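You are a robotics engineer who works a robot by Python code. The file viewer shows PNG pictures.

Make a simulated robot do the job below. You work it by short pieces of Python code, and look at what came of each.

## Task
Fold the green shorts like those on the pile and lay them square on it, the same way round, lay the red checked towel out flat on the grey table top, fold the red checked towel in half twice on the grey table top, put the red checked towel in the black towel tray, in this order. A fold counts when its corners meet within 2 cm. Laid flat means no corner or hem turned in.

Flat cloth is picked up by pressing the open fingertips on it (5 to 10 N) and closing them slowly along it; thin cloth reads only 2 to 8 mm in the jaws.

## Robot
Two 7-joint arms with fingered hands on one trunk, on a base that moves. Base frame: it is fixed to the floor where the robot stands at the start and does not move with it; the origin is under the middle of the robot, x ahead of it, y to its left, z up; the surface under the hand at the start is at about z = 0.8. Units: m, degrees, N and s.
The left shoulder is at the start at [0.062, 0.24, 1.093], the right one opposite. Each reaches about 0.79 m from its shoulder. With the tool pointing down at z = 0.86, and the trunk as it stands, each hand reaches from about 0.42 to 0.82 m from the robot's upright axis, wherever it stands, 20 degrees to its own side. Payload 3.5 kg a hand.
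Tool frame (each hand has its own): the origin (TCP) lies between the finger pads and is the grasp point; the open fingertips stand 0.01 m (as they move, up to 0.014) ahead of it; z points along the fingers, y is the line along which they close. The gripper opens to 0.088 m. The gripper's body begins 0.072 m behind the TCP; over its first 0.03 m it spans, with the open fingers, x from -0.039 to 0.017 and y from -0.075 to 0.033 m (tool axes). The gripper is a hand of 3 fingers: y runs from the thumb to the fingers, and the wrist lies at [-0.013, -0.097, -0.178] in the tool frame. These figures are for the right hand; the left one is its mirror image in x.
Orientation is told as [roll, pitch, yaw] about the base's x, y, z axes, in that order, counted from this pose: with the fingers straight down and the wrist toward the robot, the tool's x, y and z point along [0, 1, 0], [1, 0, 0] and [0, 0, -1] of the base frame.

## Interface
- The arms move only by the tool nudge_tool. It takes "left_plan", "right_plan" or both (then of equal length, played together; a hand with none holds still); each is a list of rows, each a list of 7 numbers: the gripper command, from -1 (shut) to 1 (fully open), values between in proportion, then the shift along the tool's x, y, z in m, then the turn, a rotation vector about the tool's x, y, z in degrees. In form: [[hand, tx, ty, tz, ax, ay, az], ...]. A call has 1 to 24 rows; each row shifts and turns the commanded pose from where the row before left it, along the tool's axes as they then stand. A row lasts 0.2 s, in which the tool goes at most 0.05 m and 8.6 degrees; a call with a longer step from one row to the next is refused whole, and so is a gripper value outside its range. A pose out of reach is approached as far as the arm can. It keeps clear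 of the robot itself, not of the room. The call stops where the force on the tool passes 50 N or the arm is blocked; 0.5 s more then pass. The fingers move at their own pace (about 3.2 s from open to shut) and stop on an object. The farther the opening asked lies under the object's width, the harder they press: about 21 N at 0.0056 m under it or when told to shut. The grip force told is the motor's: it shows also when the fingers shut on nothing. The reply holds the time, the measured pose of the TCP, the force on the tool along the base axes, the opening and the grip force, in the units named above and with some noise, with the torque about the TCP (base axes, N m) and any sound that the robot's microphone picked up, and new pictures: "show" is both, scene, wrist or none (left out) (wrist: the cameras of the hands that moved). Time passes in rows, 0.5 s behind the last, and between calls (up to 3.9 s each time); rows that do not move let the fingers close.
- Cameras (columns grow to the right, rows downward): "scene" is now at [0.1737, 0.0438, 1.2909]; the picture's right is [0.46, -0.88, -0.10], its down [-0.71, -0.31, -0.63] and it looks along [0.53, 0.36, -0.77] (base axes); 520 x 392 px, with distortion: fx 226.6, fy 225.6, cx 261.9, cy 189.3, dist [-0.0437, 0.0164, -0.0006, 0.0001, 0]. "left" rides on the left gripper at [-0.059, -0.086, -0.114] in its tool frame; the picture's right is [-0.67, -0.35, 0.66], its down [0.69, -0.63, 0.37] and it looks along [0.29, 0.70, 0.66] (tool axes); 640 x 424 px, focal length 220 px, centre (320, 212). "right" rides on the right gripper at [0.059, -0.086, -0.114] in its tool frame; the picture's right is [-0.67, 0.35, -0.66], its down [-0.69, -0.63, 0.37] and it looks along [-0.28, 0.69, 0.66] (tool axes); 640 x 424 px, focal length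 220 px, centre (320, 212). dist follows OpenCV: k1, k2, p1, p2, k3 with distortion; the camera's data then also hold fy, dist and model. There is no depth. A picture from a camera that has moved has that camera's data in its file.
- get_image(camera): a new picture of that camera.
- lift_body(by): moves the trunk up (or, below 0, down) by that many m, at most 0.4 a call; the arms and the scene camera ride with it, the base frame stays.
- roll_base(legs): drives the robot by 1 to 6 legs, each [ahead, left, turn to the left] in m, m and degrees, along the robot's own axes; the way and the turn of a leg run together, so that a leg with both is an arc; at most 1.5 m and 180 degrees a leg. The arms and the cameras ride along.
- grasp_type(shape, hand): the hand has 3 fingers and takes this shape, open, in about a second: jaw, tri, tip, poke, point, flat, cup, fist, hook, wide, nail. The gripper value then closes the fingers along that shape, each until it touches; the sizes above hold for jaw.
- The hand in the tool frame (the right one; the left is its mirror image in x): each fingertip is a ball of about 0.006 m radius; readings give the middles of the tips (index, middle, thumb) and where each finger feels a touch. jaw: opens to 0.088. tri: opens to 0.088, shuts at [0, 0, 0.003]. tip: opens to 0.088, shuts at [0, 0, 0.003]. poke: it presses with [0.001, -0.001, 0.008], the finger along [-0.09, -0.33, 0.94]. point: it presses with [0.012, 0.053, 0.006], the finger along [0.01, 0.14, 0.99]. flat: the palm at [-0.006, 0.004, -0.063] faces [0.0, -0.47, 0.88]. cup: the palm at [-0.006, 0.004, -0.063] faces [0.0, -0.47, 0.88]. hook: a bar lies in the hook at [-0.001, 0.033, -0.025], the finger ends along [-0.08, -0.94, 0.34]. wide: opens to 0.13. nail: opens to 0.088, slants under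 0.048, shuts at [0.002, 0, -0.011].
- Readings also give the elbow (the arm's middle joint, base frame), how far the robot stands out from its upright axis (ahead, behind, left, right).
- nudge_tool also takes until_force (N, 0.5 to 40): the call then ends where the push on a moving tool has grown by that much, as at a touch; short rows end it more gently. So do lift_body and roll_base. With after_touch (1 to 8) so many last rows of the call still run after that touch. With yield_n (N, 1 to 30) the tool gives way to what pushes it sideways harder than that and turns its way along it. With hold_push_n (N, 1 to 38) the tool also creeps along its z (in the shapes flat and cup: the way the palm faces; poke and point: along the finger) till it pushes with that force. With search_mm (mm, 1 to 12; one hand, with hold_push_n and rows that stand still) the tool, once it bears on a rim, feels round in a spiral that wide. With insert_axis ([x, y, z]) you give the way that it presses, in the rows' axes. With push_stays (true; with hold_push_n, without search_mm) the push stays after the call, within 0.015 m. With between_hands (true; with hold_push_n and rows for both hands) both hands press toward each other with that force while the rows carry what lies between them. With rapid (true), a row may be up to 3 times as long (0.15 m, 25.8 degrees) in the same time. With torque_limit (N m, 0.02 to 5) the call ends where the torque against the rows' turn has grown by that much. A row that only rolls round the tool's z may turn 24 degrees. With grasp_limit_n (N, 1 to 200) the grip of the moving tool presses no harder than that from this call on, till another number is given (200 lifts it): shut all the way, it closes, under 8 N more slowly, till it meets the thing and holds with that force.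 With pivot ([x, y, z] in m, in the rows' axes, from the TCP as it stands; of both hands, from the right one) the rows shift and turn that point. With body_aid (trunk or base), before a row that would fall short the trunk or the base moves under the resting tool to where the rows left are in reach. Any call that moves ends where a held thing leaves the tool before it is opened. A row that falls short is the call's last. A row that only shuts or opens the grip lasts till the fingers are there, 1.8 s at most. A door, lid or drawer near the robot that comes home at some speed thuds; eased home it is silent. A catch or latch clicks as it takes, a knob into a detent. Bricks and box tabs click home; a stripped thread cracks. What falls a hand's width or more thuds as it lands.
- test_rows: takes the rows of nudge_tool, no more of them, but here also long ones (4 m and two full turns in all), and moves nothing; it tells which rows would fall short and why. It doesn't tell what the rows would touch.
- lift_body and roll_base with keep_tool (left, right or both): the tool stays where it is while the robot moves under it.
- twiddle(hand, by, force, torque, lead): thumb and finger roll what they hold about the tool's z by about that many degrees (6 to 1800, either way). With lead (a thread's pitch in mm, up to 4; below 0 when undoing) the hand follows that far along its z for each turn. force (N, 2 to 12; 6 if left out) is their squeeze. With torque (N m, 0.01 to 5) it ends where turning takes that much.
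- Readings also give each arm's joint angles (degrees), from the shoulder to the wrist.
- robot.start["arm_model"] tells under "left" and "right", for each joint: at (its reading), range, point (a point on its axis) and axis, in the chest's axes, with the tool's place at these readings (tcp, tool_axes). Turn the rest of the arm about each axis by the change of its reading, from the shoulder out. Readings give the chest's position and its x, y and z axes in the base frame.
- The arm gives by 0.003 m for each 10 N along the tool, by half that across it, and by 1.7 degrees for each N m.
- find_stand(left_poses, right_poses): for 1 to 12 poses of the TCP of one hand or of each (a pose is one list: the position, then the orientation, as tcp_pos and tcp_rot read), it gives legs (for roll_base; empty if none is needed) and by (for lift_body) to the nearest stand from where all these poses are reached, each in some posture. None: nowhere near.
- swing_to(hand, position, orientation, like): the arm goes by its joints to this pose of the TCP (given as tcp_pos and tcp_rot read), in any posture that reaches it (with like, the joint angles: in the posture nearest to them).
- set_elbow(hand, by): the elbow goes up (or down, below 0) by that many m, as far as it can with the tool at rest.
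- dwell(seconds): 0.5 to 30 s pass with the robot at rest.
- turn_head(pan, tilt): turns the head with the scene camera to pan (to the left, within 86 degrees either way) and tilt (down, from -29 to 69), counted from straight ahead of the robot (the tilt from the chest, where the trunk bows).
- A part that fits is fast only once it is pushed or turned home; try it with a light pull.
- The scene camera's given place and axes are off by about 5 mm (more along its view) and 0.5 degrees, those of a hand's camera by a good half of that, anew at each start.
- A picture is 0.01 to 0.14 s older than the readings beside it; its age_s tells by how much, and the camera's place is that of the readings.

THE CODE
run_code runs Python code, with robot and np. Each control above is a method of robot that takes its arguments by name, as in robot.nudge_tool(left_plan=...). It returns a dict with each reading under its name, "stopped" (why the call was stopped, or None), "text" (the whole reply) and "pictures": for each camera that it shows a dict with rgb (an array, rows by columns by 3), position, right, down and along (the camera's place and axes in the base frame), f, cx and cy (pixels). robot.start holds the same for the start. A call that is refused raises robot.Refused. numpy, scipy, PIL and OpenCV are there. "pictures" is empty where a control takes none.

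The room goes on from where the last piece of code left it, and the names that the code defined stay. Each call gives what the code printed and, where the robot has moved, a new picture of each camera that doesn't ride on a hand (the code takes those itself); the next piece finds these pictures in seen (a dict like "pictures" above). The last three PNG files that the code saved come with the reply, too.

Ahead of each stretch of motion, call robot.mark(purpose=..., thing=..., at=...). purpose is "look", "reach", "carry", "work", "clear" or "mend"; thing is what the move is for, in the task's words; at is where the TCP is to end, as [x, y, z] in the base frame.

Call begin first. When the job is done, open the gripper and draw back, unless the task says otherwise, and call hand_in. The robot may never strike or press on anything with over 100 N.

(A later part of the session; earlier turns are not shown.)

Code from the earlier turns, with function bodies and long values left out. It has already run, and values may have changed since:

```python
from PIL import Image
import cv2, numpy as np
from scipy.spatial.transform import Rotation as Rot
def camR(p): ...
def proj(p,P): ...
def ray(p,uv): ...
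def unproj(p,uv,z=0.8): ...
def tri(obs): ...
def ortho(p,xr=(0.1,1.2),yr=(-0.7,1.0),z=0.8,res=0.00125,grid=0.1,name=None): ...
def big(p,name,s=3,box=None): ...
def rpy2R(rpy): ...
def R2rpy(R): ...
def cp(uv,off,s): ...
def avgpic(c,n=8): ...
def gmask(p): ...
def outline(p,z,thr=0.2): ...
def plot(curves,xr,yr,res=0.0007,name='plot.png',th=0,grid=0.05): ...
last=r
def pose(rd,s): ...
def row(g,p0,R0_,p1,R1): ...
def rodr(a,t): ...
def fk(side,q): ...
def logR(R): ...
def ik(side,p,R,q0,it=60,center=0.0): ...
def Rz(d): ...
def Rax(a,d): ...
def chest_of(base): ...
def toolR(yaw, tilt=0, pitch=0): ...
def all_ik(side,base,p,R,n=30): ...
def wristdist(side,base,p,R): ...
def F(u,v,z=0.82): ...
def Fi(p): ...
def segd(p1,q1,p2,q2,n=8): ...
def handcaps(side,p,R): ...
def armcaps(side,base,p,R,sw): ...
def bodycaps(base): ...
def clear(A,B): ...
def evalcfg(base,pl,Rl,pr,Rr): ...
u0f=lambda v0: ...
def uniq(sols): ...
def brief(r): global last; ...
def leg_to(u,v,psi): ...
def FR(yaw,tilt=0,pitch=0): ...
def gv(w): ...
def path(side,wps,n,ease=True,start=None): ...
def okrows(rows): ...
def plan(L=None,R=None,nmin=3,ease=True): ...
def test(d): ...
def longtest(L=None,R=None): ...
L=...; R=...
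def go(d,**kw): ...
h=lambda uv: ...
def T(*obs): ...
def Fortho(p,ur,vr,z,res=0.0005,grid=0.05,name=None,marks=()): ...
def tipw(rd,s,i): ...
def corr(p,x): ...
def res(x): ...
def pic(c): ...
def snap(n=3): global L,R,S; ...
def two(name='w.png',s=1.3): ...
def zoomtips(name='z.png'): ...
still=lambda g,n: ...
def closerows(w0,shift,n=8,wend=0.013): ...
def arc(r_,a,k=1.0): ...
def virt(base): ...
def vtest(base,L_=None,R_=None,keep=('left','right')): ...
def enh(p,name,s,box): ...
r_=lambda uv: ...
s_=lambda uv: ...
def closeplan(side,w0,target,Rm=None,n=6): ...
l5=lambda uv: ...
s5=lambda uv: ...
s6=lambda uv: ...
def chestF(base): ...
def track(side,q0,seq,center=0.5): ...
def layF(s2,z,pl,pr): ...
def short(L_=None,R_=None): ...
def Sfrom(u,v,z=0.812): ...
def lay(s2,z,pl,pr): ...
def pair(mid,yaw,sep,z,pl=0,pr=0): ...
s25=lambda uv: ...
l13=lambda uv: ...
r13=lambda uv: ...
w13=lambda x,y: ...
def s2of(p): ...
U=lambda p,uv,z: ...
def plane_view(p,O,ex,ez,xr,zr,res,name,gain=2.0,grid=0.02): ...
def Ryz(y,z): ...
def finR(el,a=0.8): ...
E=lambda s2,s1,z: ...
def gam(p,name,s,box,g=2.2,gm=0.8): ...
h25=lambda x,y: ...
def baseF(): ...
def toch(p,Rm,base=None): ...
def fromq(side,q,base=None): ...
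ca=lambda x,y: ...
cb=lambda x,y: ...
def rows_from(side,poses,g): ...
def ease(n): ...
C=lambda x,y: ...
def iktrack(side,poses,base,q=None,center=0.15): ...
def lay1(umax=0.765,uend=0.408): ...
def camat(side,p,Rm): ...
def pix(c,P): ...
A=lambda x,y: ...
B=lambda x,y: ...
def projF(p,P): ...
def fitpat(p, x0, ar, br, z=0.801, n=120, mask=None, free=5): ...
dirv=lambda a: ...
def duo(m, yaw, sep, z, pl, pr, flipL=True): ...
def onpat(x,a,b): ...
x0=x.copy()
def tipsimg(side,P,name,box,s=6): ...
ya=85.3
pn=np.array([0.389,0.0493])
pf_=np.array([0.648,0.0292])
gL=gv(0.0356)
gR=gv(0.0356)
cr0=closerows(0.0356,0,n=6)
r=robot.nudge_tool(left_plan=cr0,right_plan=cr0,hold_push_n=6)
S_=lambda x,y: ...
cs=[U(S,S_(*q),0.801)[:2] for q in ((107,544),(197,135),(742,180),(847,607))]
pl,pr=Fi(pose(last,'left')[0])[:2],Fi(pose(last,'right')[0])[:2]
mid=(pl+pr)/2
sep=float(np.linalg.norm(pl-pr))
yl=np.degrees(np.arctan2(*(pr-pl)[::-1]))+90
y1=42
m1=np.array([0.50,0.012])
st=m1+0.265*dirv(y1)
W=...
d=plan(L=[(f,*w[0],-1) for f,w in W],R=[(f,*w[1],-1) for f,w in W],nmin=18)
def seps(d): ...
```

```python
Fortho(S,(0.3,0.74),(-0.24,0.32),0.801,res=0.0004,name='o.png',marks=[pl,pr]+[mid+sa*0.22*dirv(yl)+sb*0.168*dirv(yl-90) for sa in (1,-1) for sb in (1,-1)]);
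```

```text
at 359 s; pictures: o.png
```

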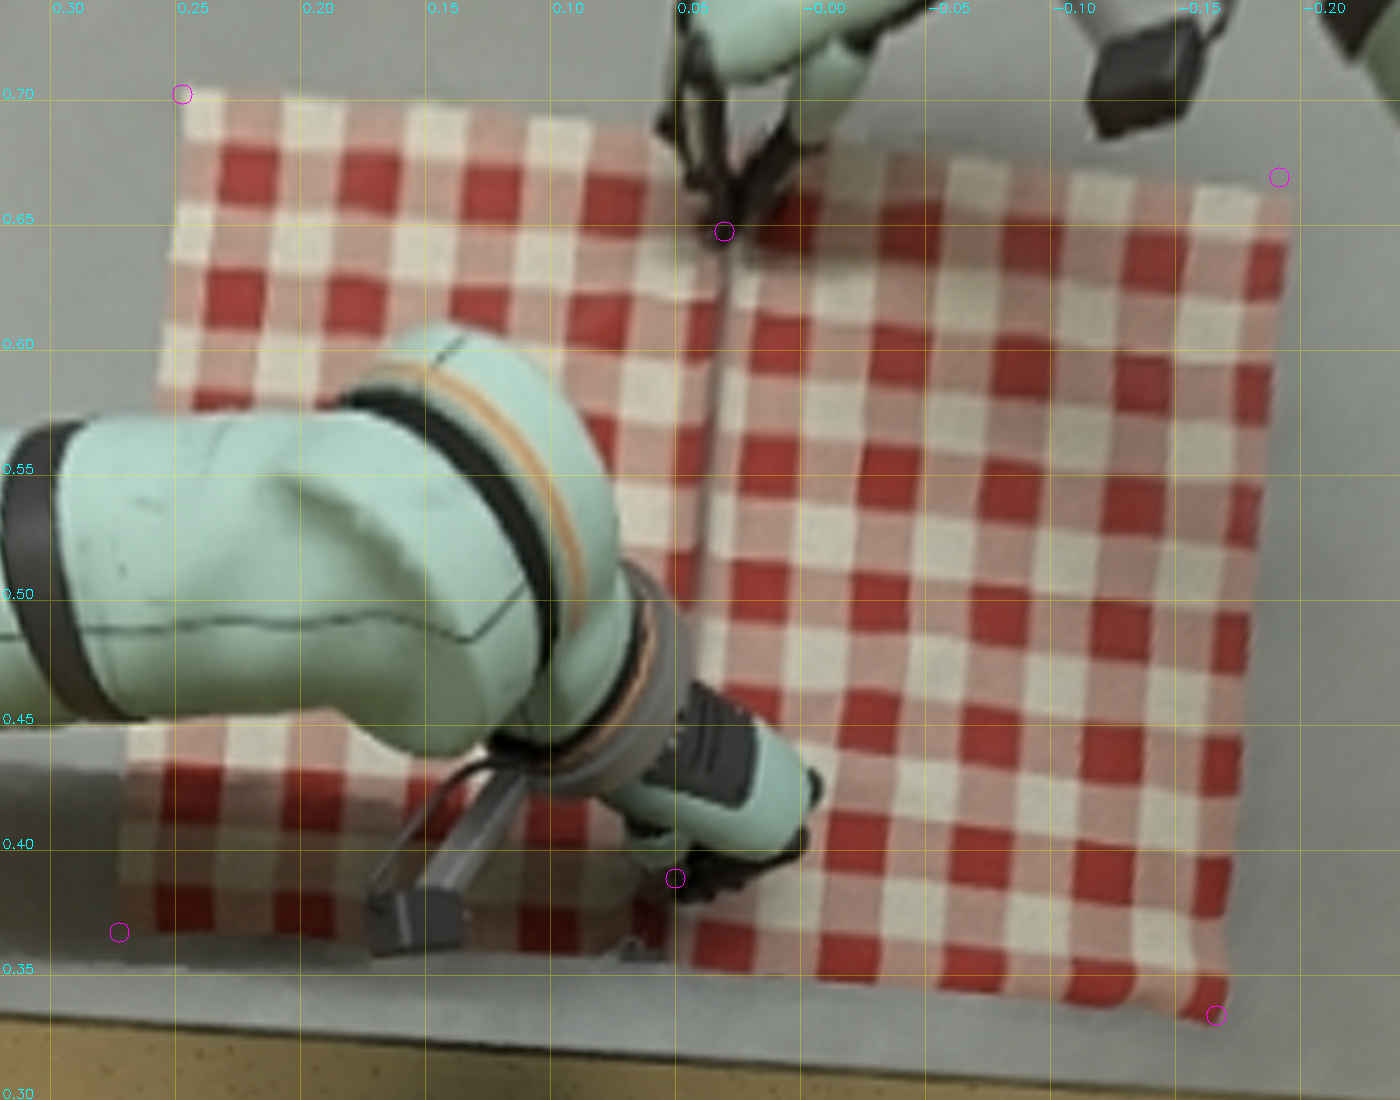

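```python
r=go(d)
snap(3); two('w.png'); big(S,'s.png',3,(90,0,430,260))
```

```text
L F [0.6103 0.2865 1.0467] rot [0.2, 45.0, -117.6] f [-1.4, 3.5, -0.8] w 0.0 gf 20.9 q [101.7, 46.4, -57.9, 88.7, 143.7, -140.6, -19.8]
R F [0.7844 0.0932 1.0471] rot [0.0, -30.1, 61.8] f [0.1, -0.5, -2.3] w 0.0 gf 21.2 q [84.2, 40.8, -42.5, 71.0, 85.7, -49.6, 12.7]
base F [0.0553 0.1411] 0.3 chest [0.0418, 0.1662, 1.0963] head [-0.1, 44.0] t 362.9 stopped None
  >> left joints allow a turn about the tool's z of: [40.0, -140.0]
  >> right joints allow a turn about the tool's z of: [120.0, -50.0]
at 363 s; pictures: scene, w.png, s.png
```

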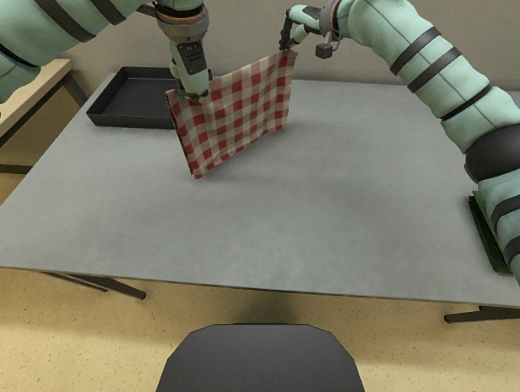

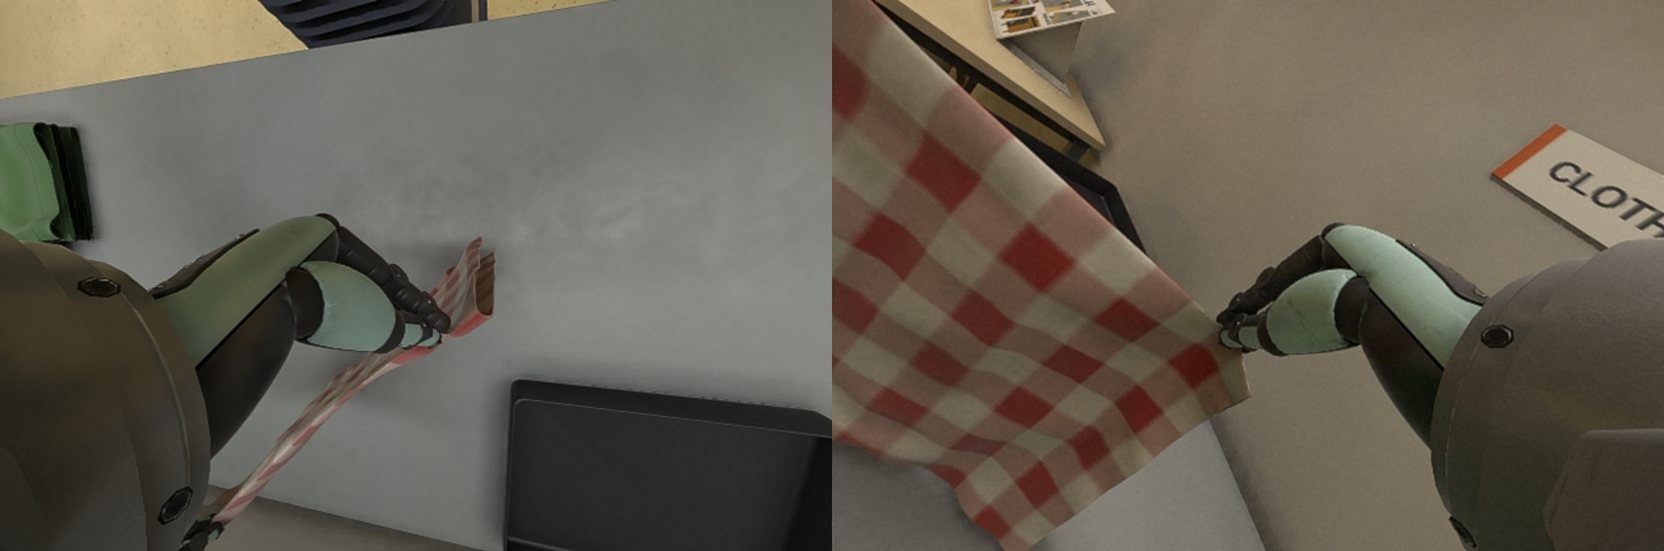

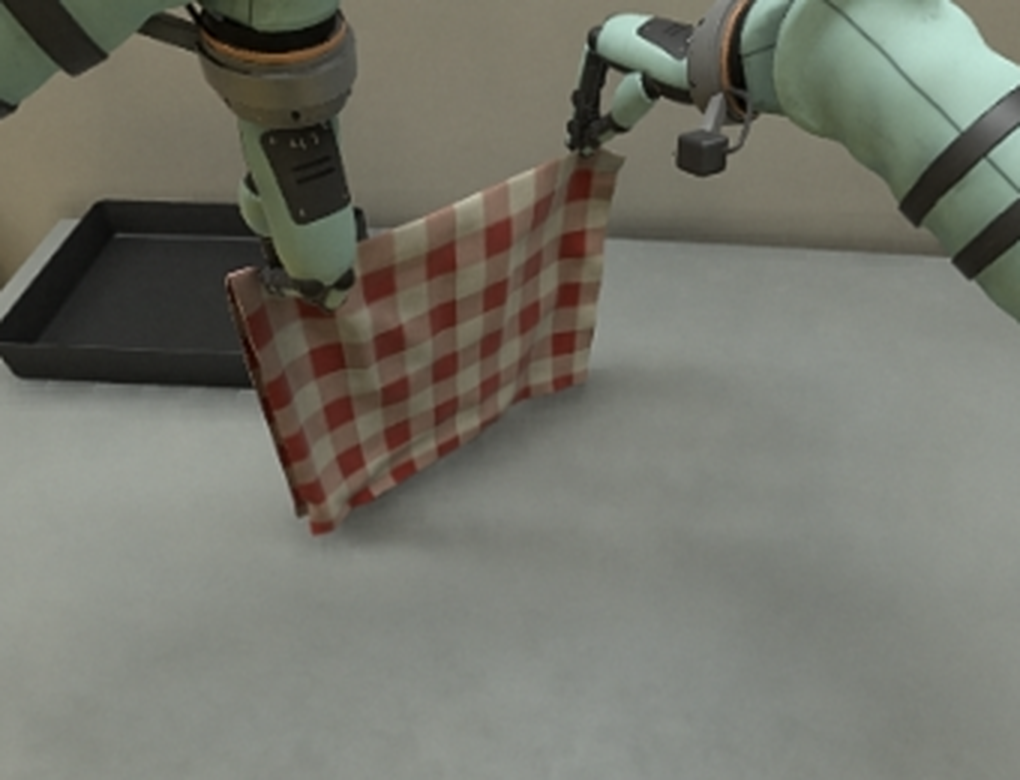

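```python
pts=[(0.10,0.014,1.032),(0.22,0.045,1.016),(0.40,0.10,0.986),(0.58,0.16,0.94),(0.76,0.218,0.88),(0.90,0.256,0.84),(1,0.282,0.828)]
W=[(f,duo(st-s_*dirv(y1),y1,sep+0.001,z,45-2*f,30+8*f)) for f,s_,z in pts]
d=plan(L=[(f,*w[0],-1) for f,w in W],R=[(f,*w[1],-1) for f,w in W],nmin=15); t=robot.test_rows(**d); ok='every row is in reach' in t['text']; print(ok,seps(d))
if ok:
    r=go(d)
    snap(3); two('w.png'); Fortho(S,(0.3,0.82),(-0.2,0.36),0.803,res=0.0005,name='o.png')
```

```text
True [0.2603 0.2604 0.2605 0.2604 0.2604 0.2604 0.2604 0.2604 0.2604 0.2604 0.2604 0.2604 0.2604 0.2604 0.2604]
L F [0.3991 0.0982 0.8276] rot [-0.2, 43.0, -118.5] f [-0.9, 2.4, 0.3] w 0.0 gf 21.6 q [87.4, 13.3, -76.2, 107.6, 113.0, -120.6, 13.1]
R F [ 0.5741 -0.0978  0.828 ] rot [0.4, -37.6, 61.6] f [0.0, 0.9, -1.2] w 0.0 gf 21.0 q [34.7, 82.3, -52.3, 113.0, 69.4, 11.3, -4.2]
base F [0.0553 0.1411] 0.3 chest [0.0411, 0.1644, 1.0963] head [-0.1, 44.0] t 369.3 stopped None
  >> left joints allow a turn about the tool's z of: [70.0, -90.0]
  >> right joints allow a turn about the tool's z of: [0.0, -240.0]
at 369 s; pictures: scene, w.png, o.png
```

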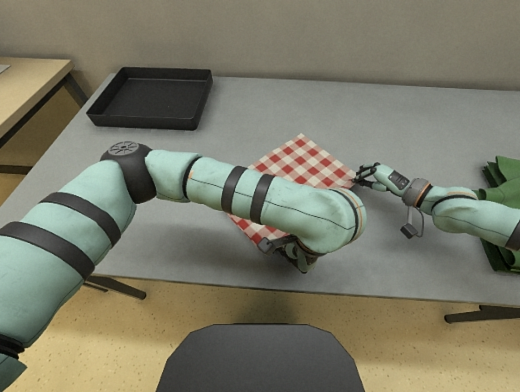

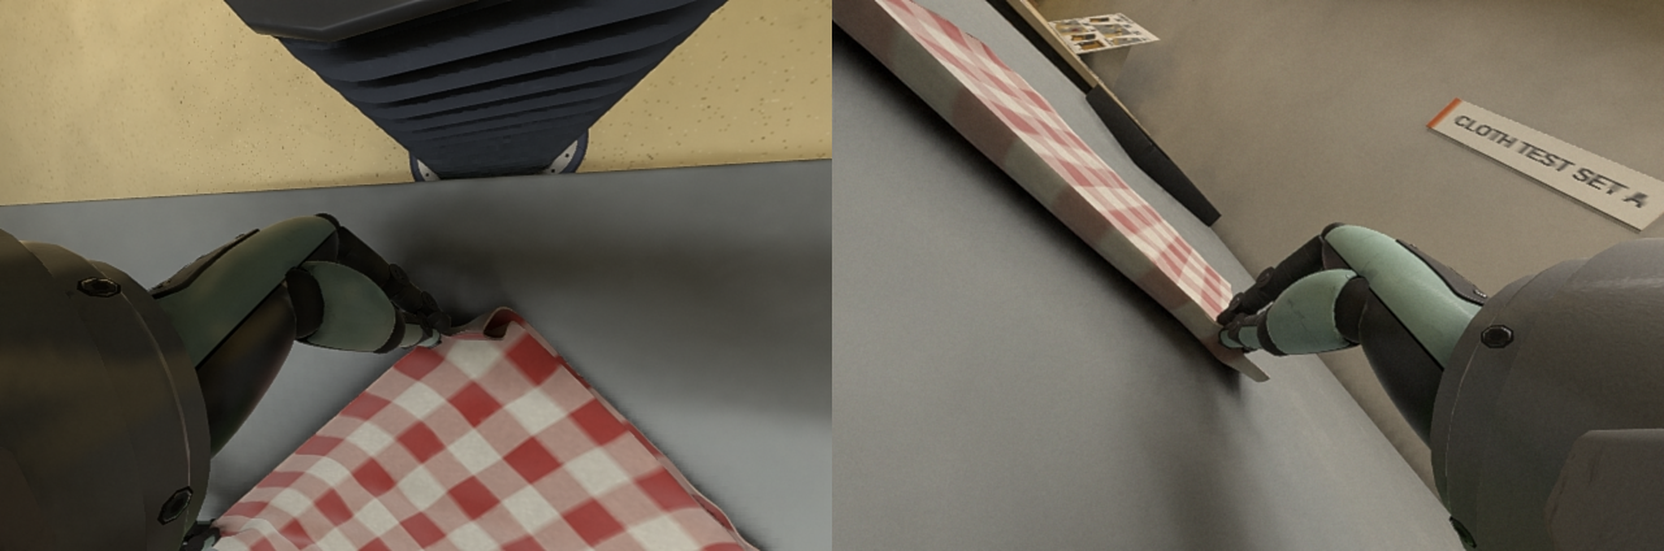

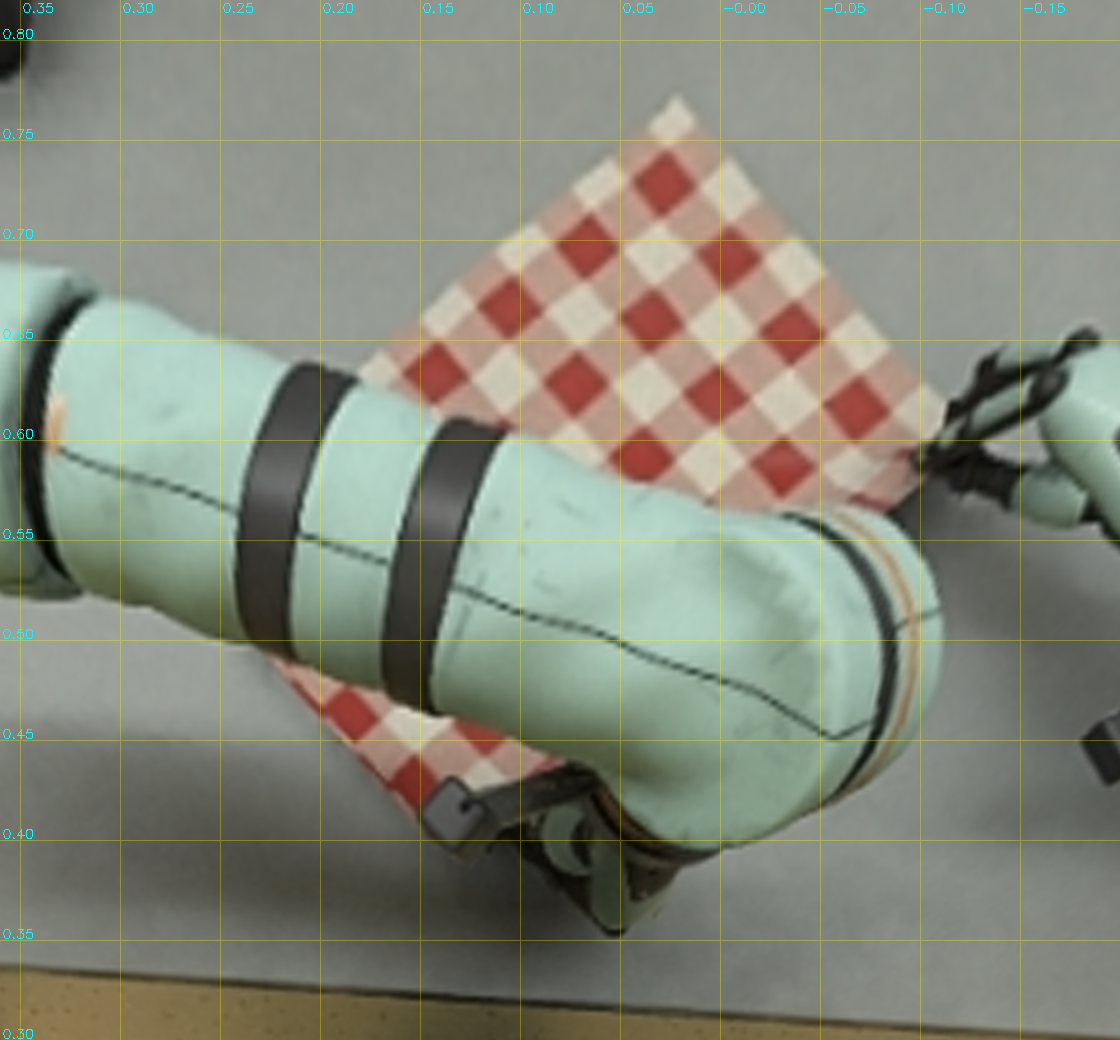

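```python
pL,RL=pose(last,'left'); pR,RR=pose(last,'right'); bk=F(*(-dirv(y1)),0); g=gv(0.034)
d=plan(L=[(0.22,pL+0.026*bk+[0,0,0.004],RL,gv(0.026)),(0.45,pL+0.03*bk+F(0,0.02,0.045),FR(-128,0,-28),g),(1,F(0.45,0.23,0.93),FR(-85,0,5),g)],
       R=[(0.22,pR+0.026*bk+[0,0,0.002],RR,gv(0.026)),(0.45,pR+0.035*bk+[0,0,0.04],FR(48,0,22),g),(1,F(0.50,-0.12,0.90),FR(88,0,0),g)])
d={k:still(gv(0.022),1)+v for k,v in d.items()}; t=robot.test_rows(**d); ok='every row is in reach' in t['text']; print(ok,len(d['left_plan']))
if ok:
    robot.mark(purpose='clear',thing='red checked towel (first fold)',at=list(map(float,F(0.50,-0.12,0.90))))
    r=go(d)
    snap(4); two('w.png'); Fortho(S,(0.3,0.82),(-0.2,0.36),0.803,res=0.0005,name='o.png')
else: test(d)
```

```text
True 16
L F [0.4504 0.2303 0.9303] rot [0.0, -4.8, -65.0] f [-0.6, 3.1, -1.2] w 0.0352 gf 0.1 q [53.7, 53.6, -27.9, 129.0, 115.1, -90.3, 14.9]
R F [ 0.4992 -0.1195  0.8997] rot [-0.5, 0.1, 108.1] f [0.9, -0.7, -2.2] w 0.0344 gf 0.0 q [121.6, 89.6, -127.0, 112.7, -48.2, 51.2, 87.7]
base F [0.0553 0.1411] 0.3 chest [0.0411, 0.1656, 1.0954] head [-0.1, 44.0] t 373.7 stopped None
  >> left joints allow a turn about the tool's z of: [80.0, -50.0]
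  >> right joints allow a turn about the tool's z of: [30.0, -300.0]
at 374 s; pictures: scene, w.png, o.png
```

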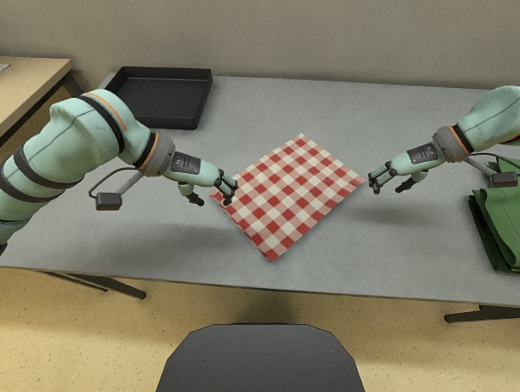

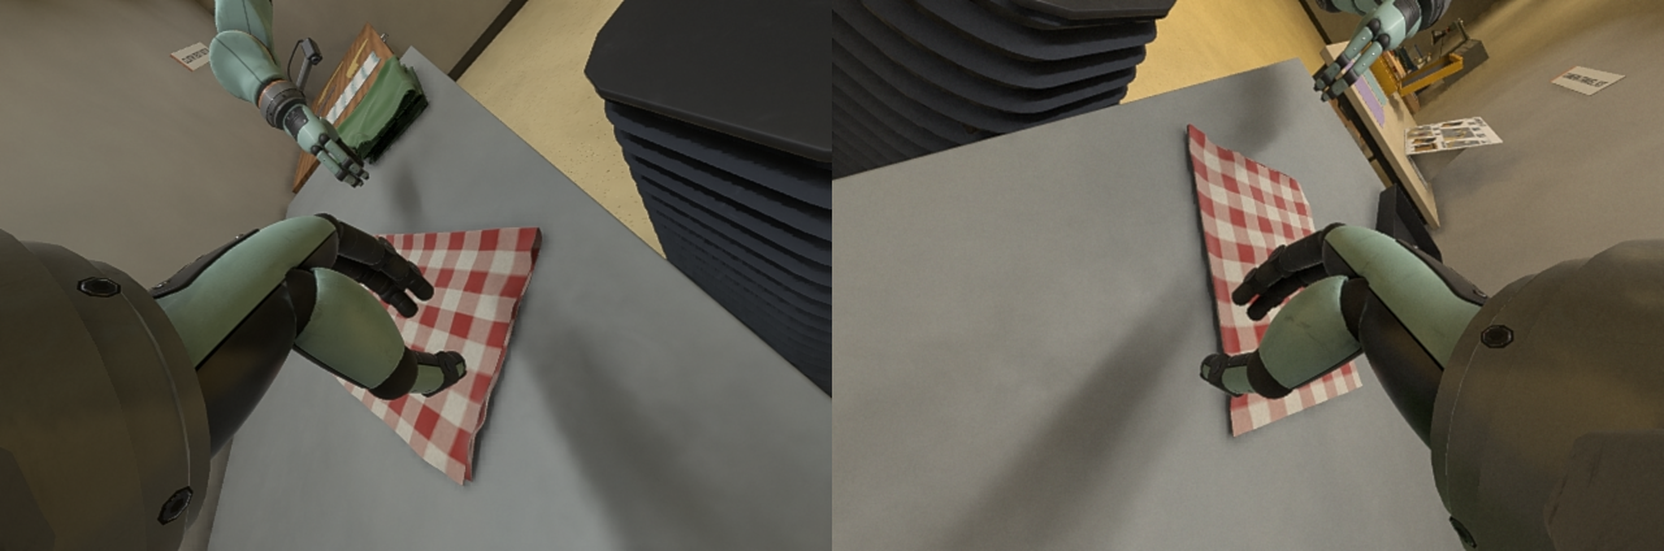

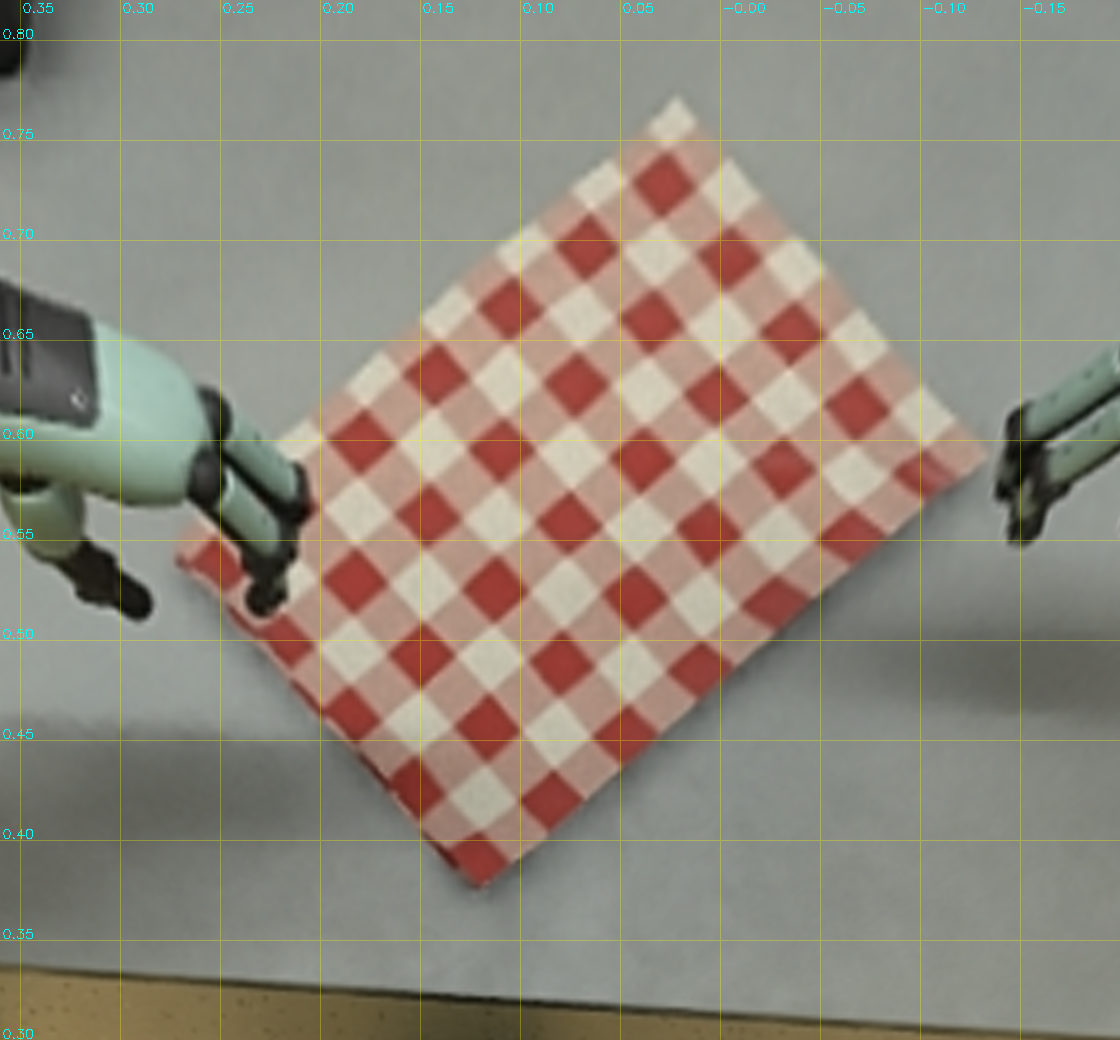

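```python
gam(L,'a.png',8,(290,270,410,390),1.3); gam(R,'b.png',8,(290,260,430,350),1.3); gam(R,'c.png',8,(260,80,390,190),1.3)
for c in ((0.772,0.022),(0.54,0.272)): print(pix(L,F(*c,0.802)),pix(R,F(*c,0.802)))
```

```text
(array([242., 276.]), 0.54) (array([407., 296.]), 0.46)
(array([362., 368.]), 0.284) (array([357., 140.]), 0.534)
at 374 s; pictures: a.png, b.png, c.png
```

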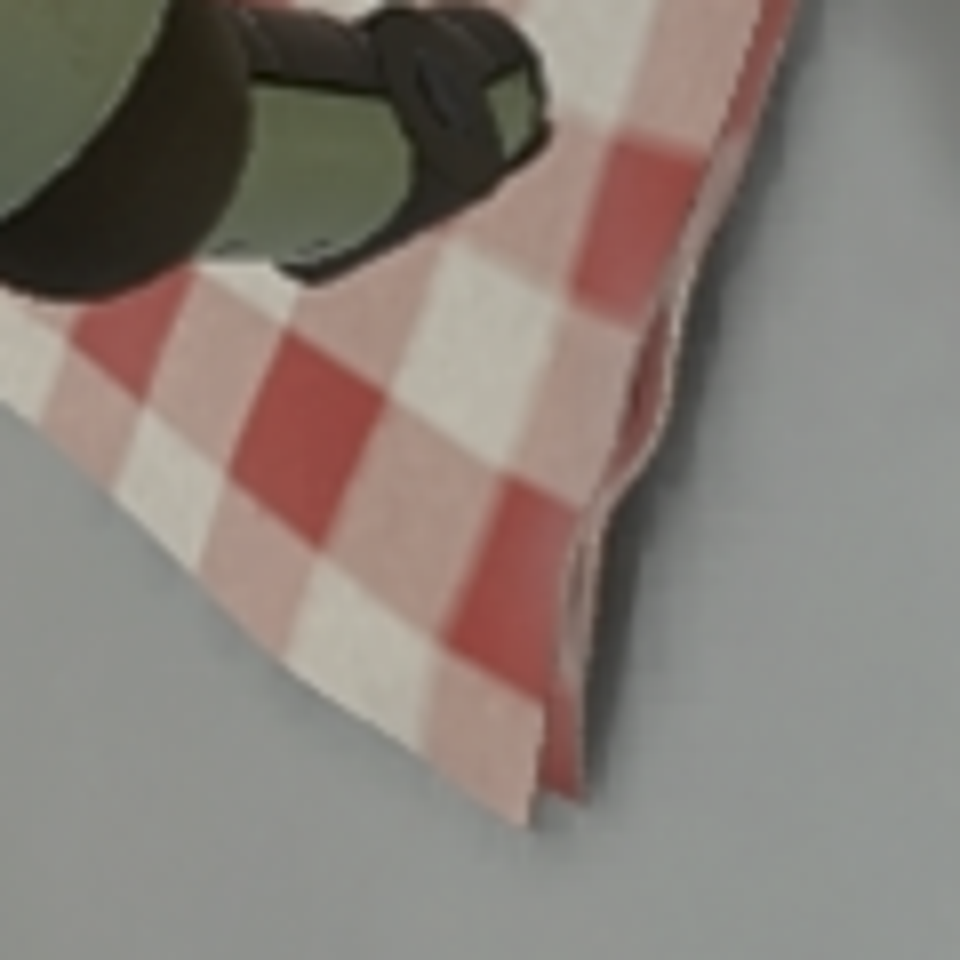

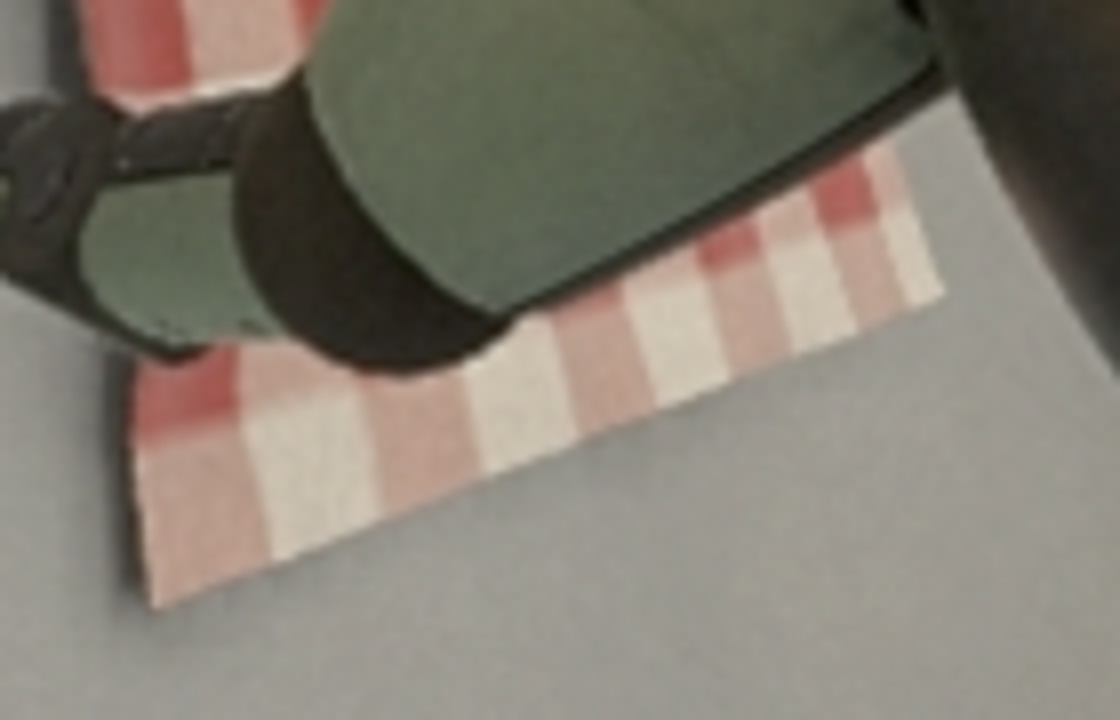

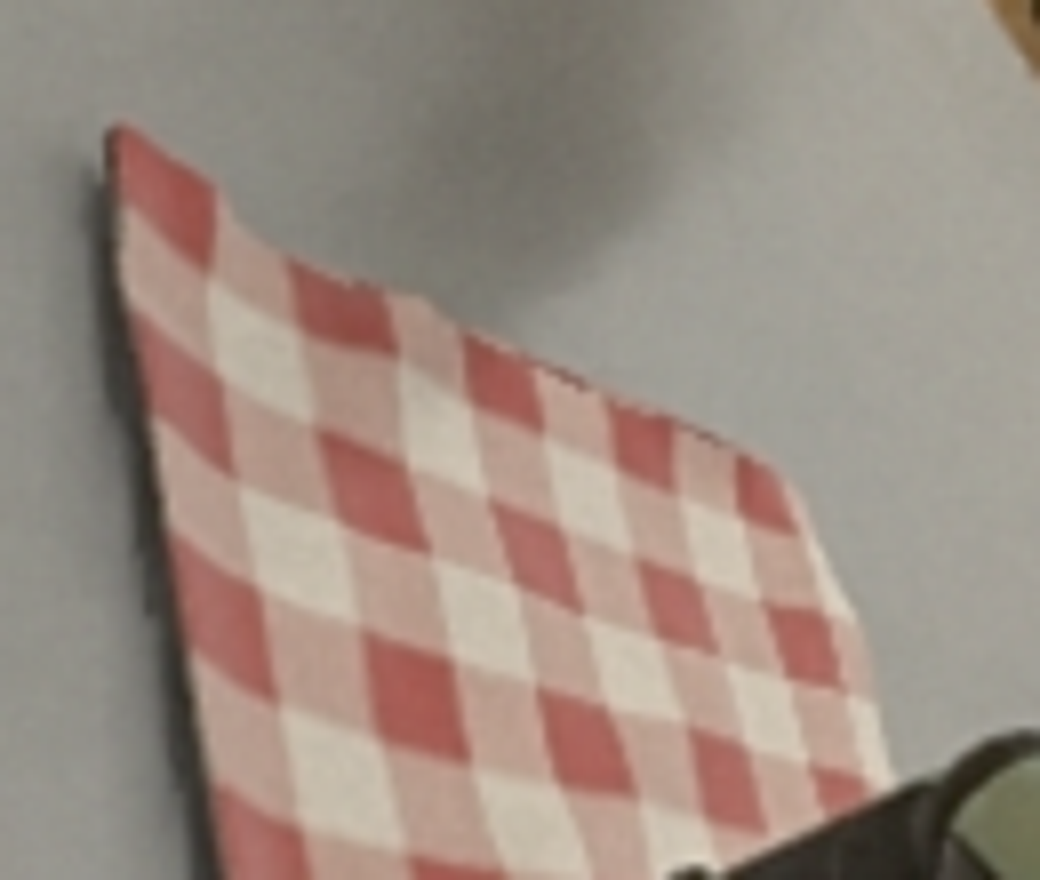

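```python
x2,c_=fitpat(S,(0.482,-0.002,41,0.0247,0.0246),(1.5,9.3),(-5,6.5),z=0.804); print(x2.round(4),c_)
y2=x2[2]; pA=onpat(x2,1.5,0); pB=onpat(x2,8.3,0); print(pA,pB,np.linalg.norm(pA-pB))
Fortho(S,(0.3,0.82),(-0.2,0.36),0.804,res=0.0005,name='o.png',marks=[pA,pB]+[onpat(x2,a,b) for a in (0.2,9.6) for b in (-6.83,0,6.83)])
c2=(pA+pB)/2; sep2=float(np.linalg.norm(pA-pB)); yt=y2-90
for yl2,end in ((yt,(0.52,0.17)),(-20,(0.50,0.16)),(0,(0.50,0.14))):
    st2=np.array(end)+0.21*dirv(yl2)
    W=[duo(c2,yt,sep2,0.86,0,0,False),duo(c2,yt,sep2,0.812,0,0,False),duo(c2,yt,sep2,0.93,10,10,False),duo(st2,yl2,sep2,0.98,30,45,False),duo(end,yl2,sep2,0.83,38,43,False)]
    print(yl2,short([w[0] for w in W],[w[1] for w in W]))
    for s,i in (('left',0),('right',1)):
        for o in iktrack(s,[w[i] for w in W],baseF()): print('  ',s,o)
```

```text
[ 0.4811 -0.0065 41.1059  0.0247  0.0245] 0.9373871051036378
[0.5091 0.0178] [0.6357 0.1283] 0.16801875599031005
-48.89409629101702 ['every row is in reach']
   left (array([ 70.,  26., -44.,  86.,  78., -84.,  34.]), np.float64(0.0), np.float64(0.487))
   left (array([ 66.,  25., -46.,  83.,  72., -77.,  30.]), np.float64(0.0), np.float64(0.494))
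   left (array([ 71.,  31., -39.,  95.,  78., -81.,  37.]), np.float64(0.0), np.float64(0.459))
   left (array([ 75.,  20., -33.,  75.,  66., -55.,  16.]), np.float64(0.0), np.float64(0.52))
   left (array([ 31.,  44., -31., 112.,  60., -29.,   2.]), np.float64(0.0), np.float64(0.384))
   right (array([ 108.,   57., -109.,   96.,  -53.,   70.,   61.]), np.float64(0.0), np.float64(0.456))
   right (array([  99.,   55., -104.,   93.,  -58.,   68.,   62.]), np.float64(0.0), np.float64(0.464))
   right (array([ 113.,   61., -100.,  102.,  -67.,   78.,   75.]), np.float64(0.0), np.float64(0.437))
   right (array([ 125.,   57., -107.,   97.,  -97.,   89.,   82.]), np.float64(0.0), np.float64(0.456))
   right (array([ 112.,   29., -102.,  110., -111.,   78.,  129.]), np.float64(0.0001), np.float64(0.401))
-20 ['every row is in reach']
   left (array([ 70.,  26., -44.,  86.,  78., -84.,  34.]), np.float64(0.0), np.float64(0.487))
   left (array([ 66.,  25., -46.,  83.,  72., -77.,  30.]), np.float64(0.0), np.float64(0.494))
   left (array([ 71.,  31., -39.,  95.,  78., -81.,  37.]), np.float64(0.0), np.float64(0.459))
   left (array([ 68.,  29., -35.,  94.,  40., -74.,  59.]), np.float64(0.0), np.float64(0.463))
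   left (array([ 22.,  40., -40., 132.,  -1., -61.,  71.]), np.float64(0.0), np.float64(0.297))
   right (array([ 108.,   57., -109.,   96.,  -53.,   70.,   61.]), np.float64(0.0), np.float64(0.456))
   right (array([  99.,   55., -104.,   93.,  -58.,   68.,   62.]), np.float64(0.0), np.float64(0.464))
   right (array([ 113.,   61., -100.,  102.,  -67.,   78.,   75.]), np.float64(0.0), np.float64(0.437))
   right (array([ 121.,   46., -104.,   79.,  -95.,   88.,   47.]), np.float64(0.0), np.float64(0.514))
   right (array([ 111.,   38., -104.,  118., -116.,   74.,  103.]), np.float64(0.0001), np.float64(0.366))
0 ['every row is in reach']
   left (array([ 70.,  26., -44.,  86.,  78., -84.,  34.]), np.float64(0.0), np.float64(0.487))
   left (array([ 66.,  25., -46.,  83.,  72., -77.,  30.]), np.float64(0.0), np.float64(0.494))
   left (array([ 71.,  31., -39.,  95.,  78., -81.,  37.]), np.float64(0.0), np.float64(0.459))
   left (array([ 66.,  30., -36., 102.,  35., -97.,  84.]), np.float64(0.0), np.float64(0.434))
   left (array([  30.,   32.,  -58.,  132.,   -6., -104.,  101.]), np.float64(0.0001), np.float64(0.295))
   right (array([ 108.,   57., -109.,   96.,  -53.,   70.,   61.]), np.float64(0.0), np.float64(0.456))
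   right (array([  99.,   55., -104.,   93.,  -58.,   68.,   62.]), np.float64(0.0), np.float64(0.464))
   right (array([ 113.,   61., -100.,  102.,  -67.,   78.,   75.]), np.float64(0.0), np.float64(0.437))
   right (array([ 119.,   37., -102.,   64.,  -92.,   89.,   21.]), np.float64(0.0), np.float64(0.553))
   right (array([ 110.,   46., -106.,  119., -116.,   70.,   77.]), np.float64(0.0001), np.float64(0.363))
at 374 s; pictures: scene, o.png
```

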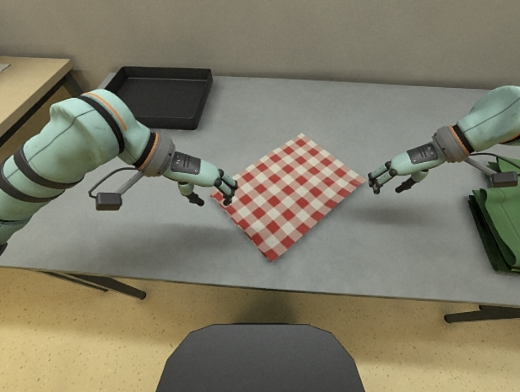

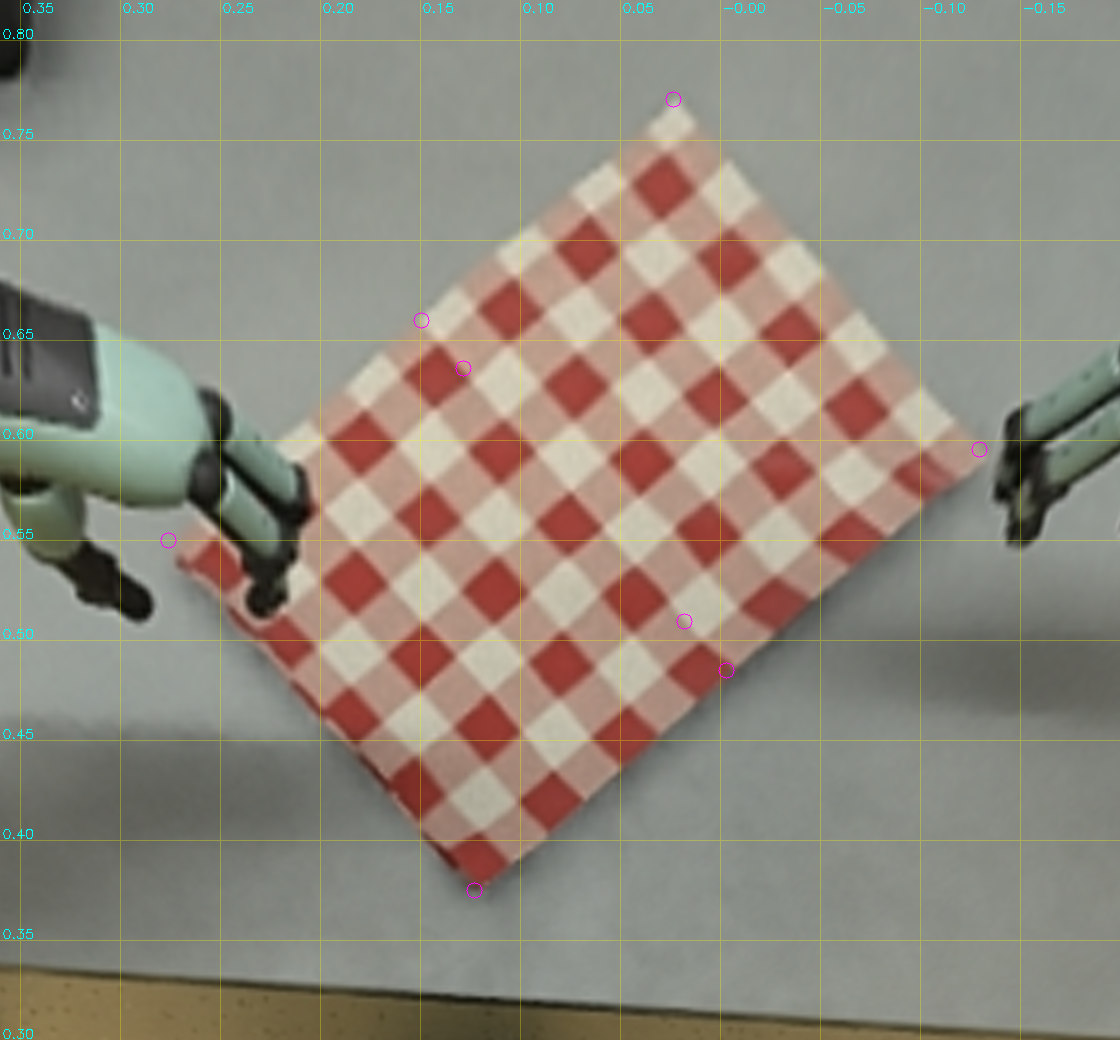

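```python
def P6(p,Rm): return list(map(float,p))+list(map(float,R2rpy(Rm)))
b=baseF()
for du,z,pit in ((0.86,0.96,45),(0.90,0.96,45),(0.94,0.96,45),(0.90,0.96,20),(0.80,0.84,10)):
    t=robot.test_rows(left_plan=[row(0,*pose(last,'left'),F(b[0]+du,b[1]+0.1,z),FR(0,0,pit))])
    print(du,z,pit,[l for l in t['text'].split('\n') if 'fingertips' not in l])
Lp=[P6(F(1.01,0.59,0.965),FR(0,0,40)),P6(F(0.85,0.59,0.835),FR(0,0,10))]; Rp_=[P6(F(1.01,0.42,0.965),FR(0,0,40)),P6(F(0.85,0.42,0.835),FR(0,0,10))]
t=robot.find_stand(left_poses=Lp,right_poses=Rp_); print(t['text'])
print({k:v for k,v in robot.start.items() if k not in ('pictures','arm_model','text')}.keys())
```

```text
0.86 0.96 45 ['every row is in reach']
0.9 0.96 45 ['left hand would fall short: row 1 (row 1: the arm is stretched; short by 0.037 m and 6.0 degrees; the last pose is in reach with the trunk moved by -0.1 m; with body_aid the robot looks for a place from which the rows are in reach)']
0.94 0.96 45 ['left hand would fall short: row 1 (row 1: the arm is stretched; short by 0.081 m and 13.0 degrees; the last pose is in reach with the trunk moved by -0.15 m; with body_aid the robot looks for a place from which the rows are in reach)']
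0.9 0.96 20 ['left hand would fall short: row 1 (row 1: the arm is stretched; short by 0.078 m and 13.0 degrees; no clear posture reaches the last pose from here; it does with the base 0.1 m ahead and 0.0 to the left and the trunk moved by -0.15; with body_aid the robot looks for a place from which the rows are in reach)']
0.8 0.84 10 ['left hand would fall short: row 1 (row 1: the arm is stretched; short by 0.007 m and 1.0 degrees; the last pose is in reach with the trunk moved by -0.1 m; with body_aid the robot looks for a place from which the rows are in reach)']
legs: [[0.15, 0.375, 0.0]]
by: 0.0
dict_keys(['stopped', 'clock', 'left_tcp_pos', 'left_tcp_rot', 'left_ft_force', 'left_torque', 'left_gripper_width', 'left_grip_force', 'left_shape', 'left_fingertips', 'left_joint angles', 'left_elbow', 'right_tcp_pos', 'right_tcp_rot', 'right_ft_force', 'right_torque', 'right_gripper_width', 'right_grip_force', 'right_shape', 'right_fingertips', 'right_joint angles', 'right_elbow', 'trunk travel left (down, up)', 'robot x, y, heading', 'stands out', 'chest position', 'chest axes', 'head pan, tilt'])
at 374 s; pictures: scene
```

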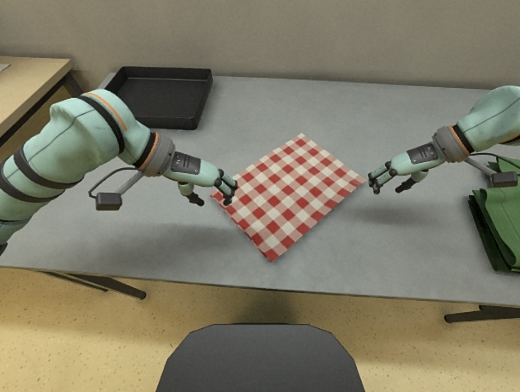

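```python
gam(L,'a.png',4,(420,0,640,320),2.0); gam(S,'b.png',4,(140,300,380,392),2.0); gam(R,'c.png',4,(0,0,300,150),2.0)
```

```text
at 374 s; pictures: a.png, b.png, c.png
```

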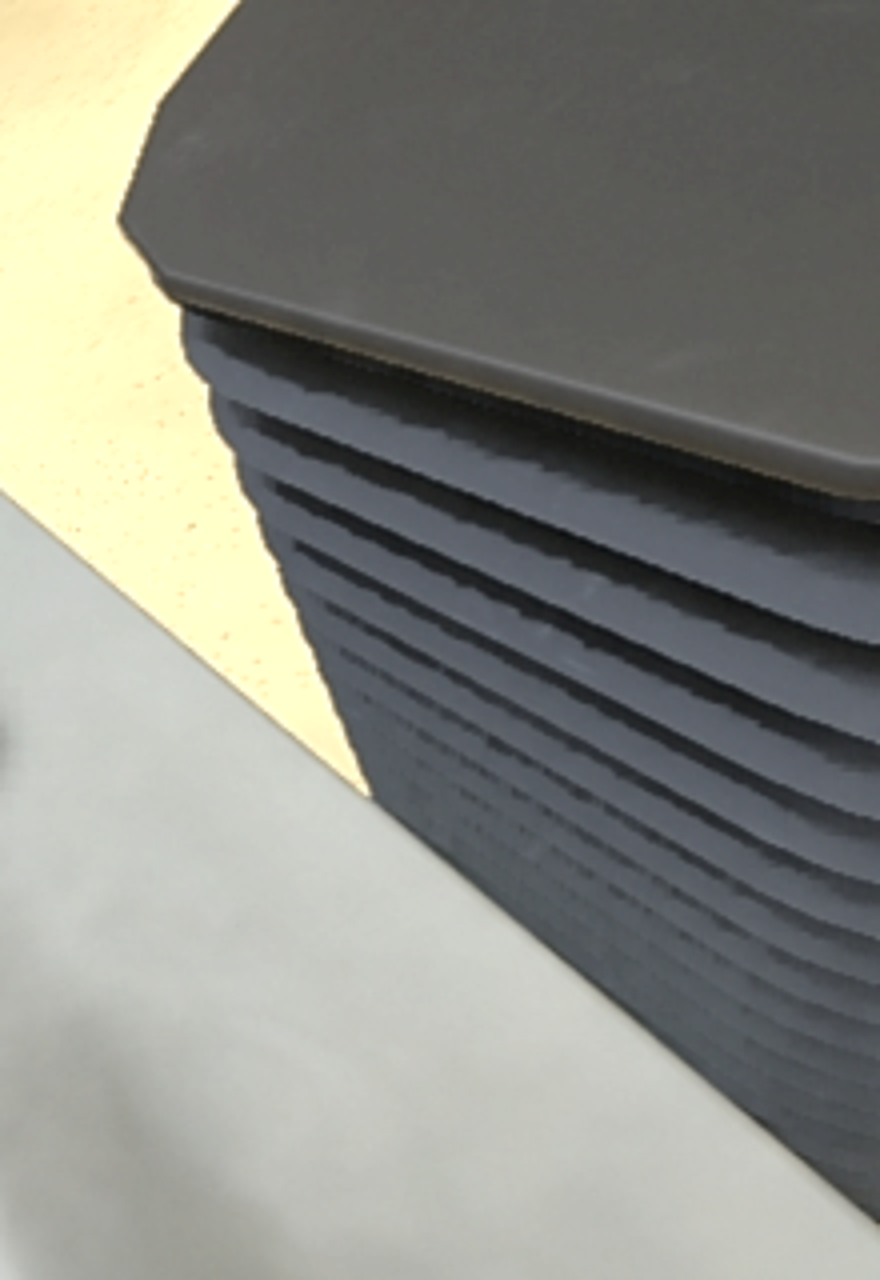

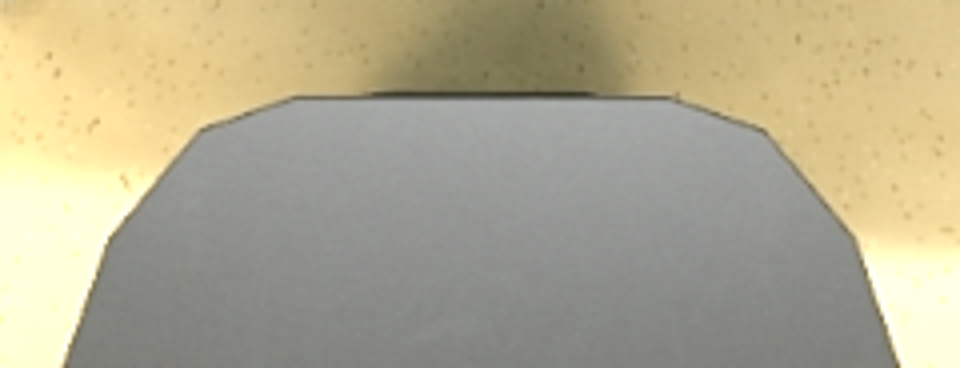

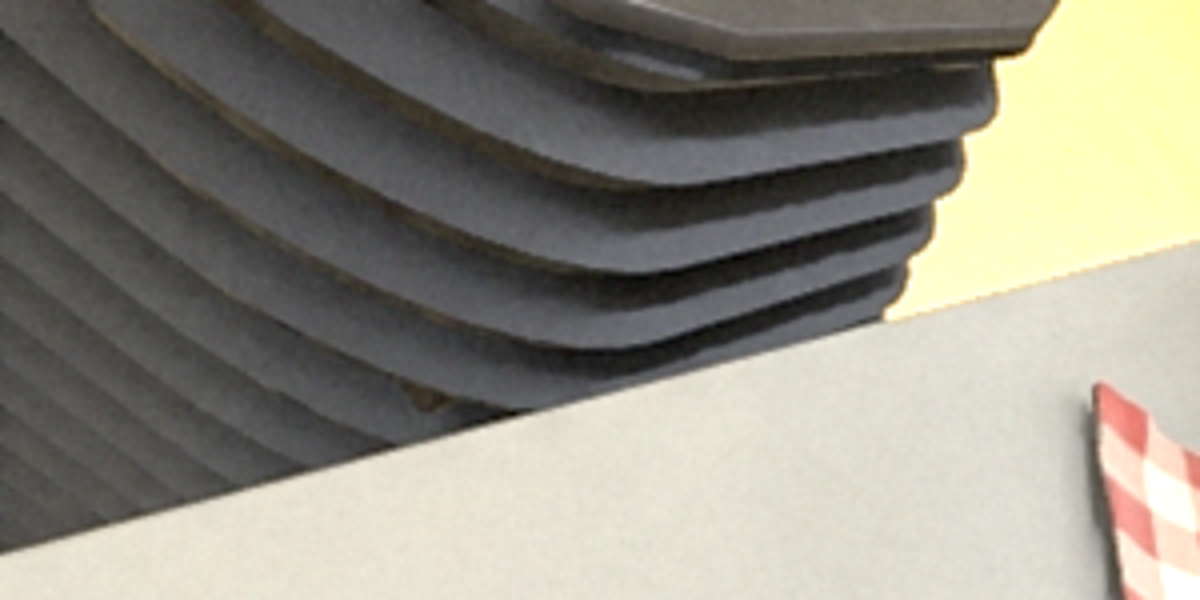

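```python
print('front right',T((S,(140+672/4,300+98/4)),(L,(420+165/4,275/4)),(R,(735/4,30/4))))
print('front left',T((S,(140+293/4,300+98/4)),(L,(420+860/4,462/4)),(R,(1035/4,30/4))))
print(baseF())
gam(S,'a.png',8,(75,55,225,140),2.2)
```

```text
front right (array([0.2579, 0.0607, 0.837 ]), [0.0002, 0.0006, 0.0005])
front left (array([0.2572, 0.2229, 0.8356]), [0.0008, 0.0009, 0.0009])
(np.float64(0.055328654365318766), np.float64(0.14109213304122623), 0.3000000000000007)
at 374 s; pictures: a.png
```

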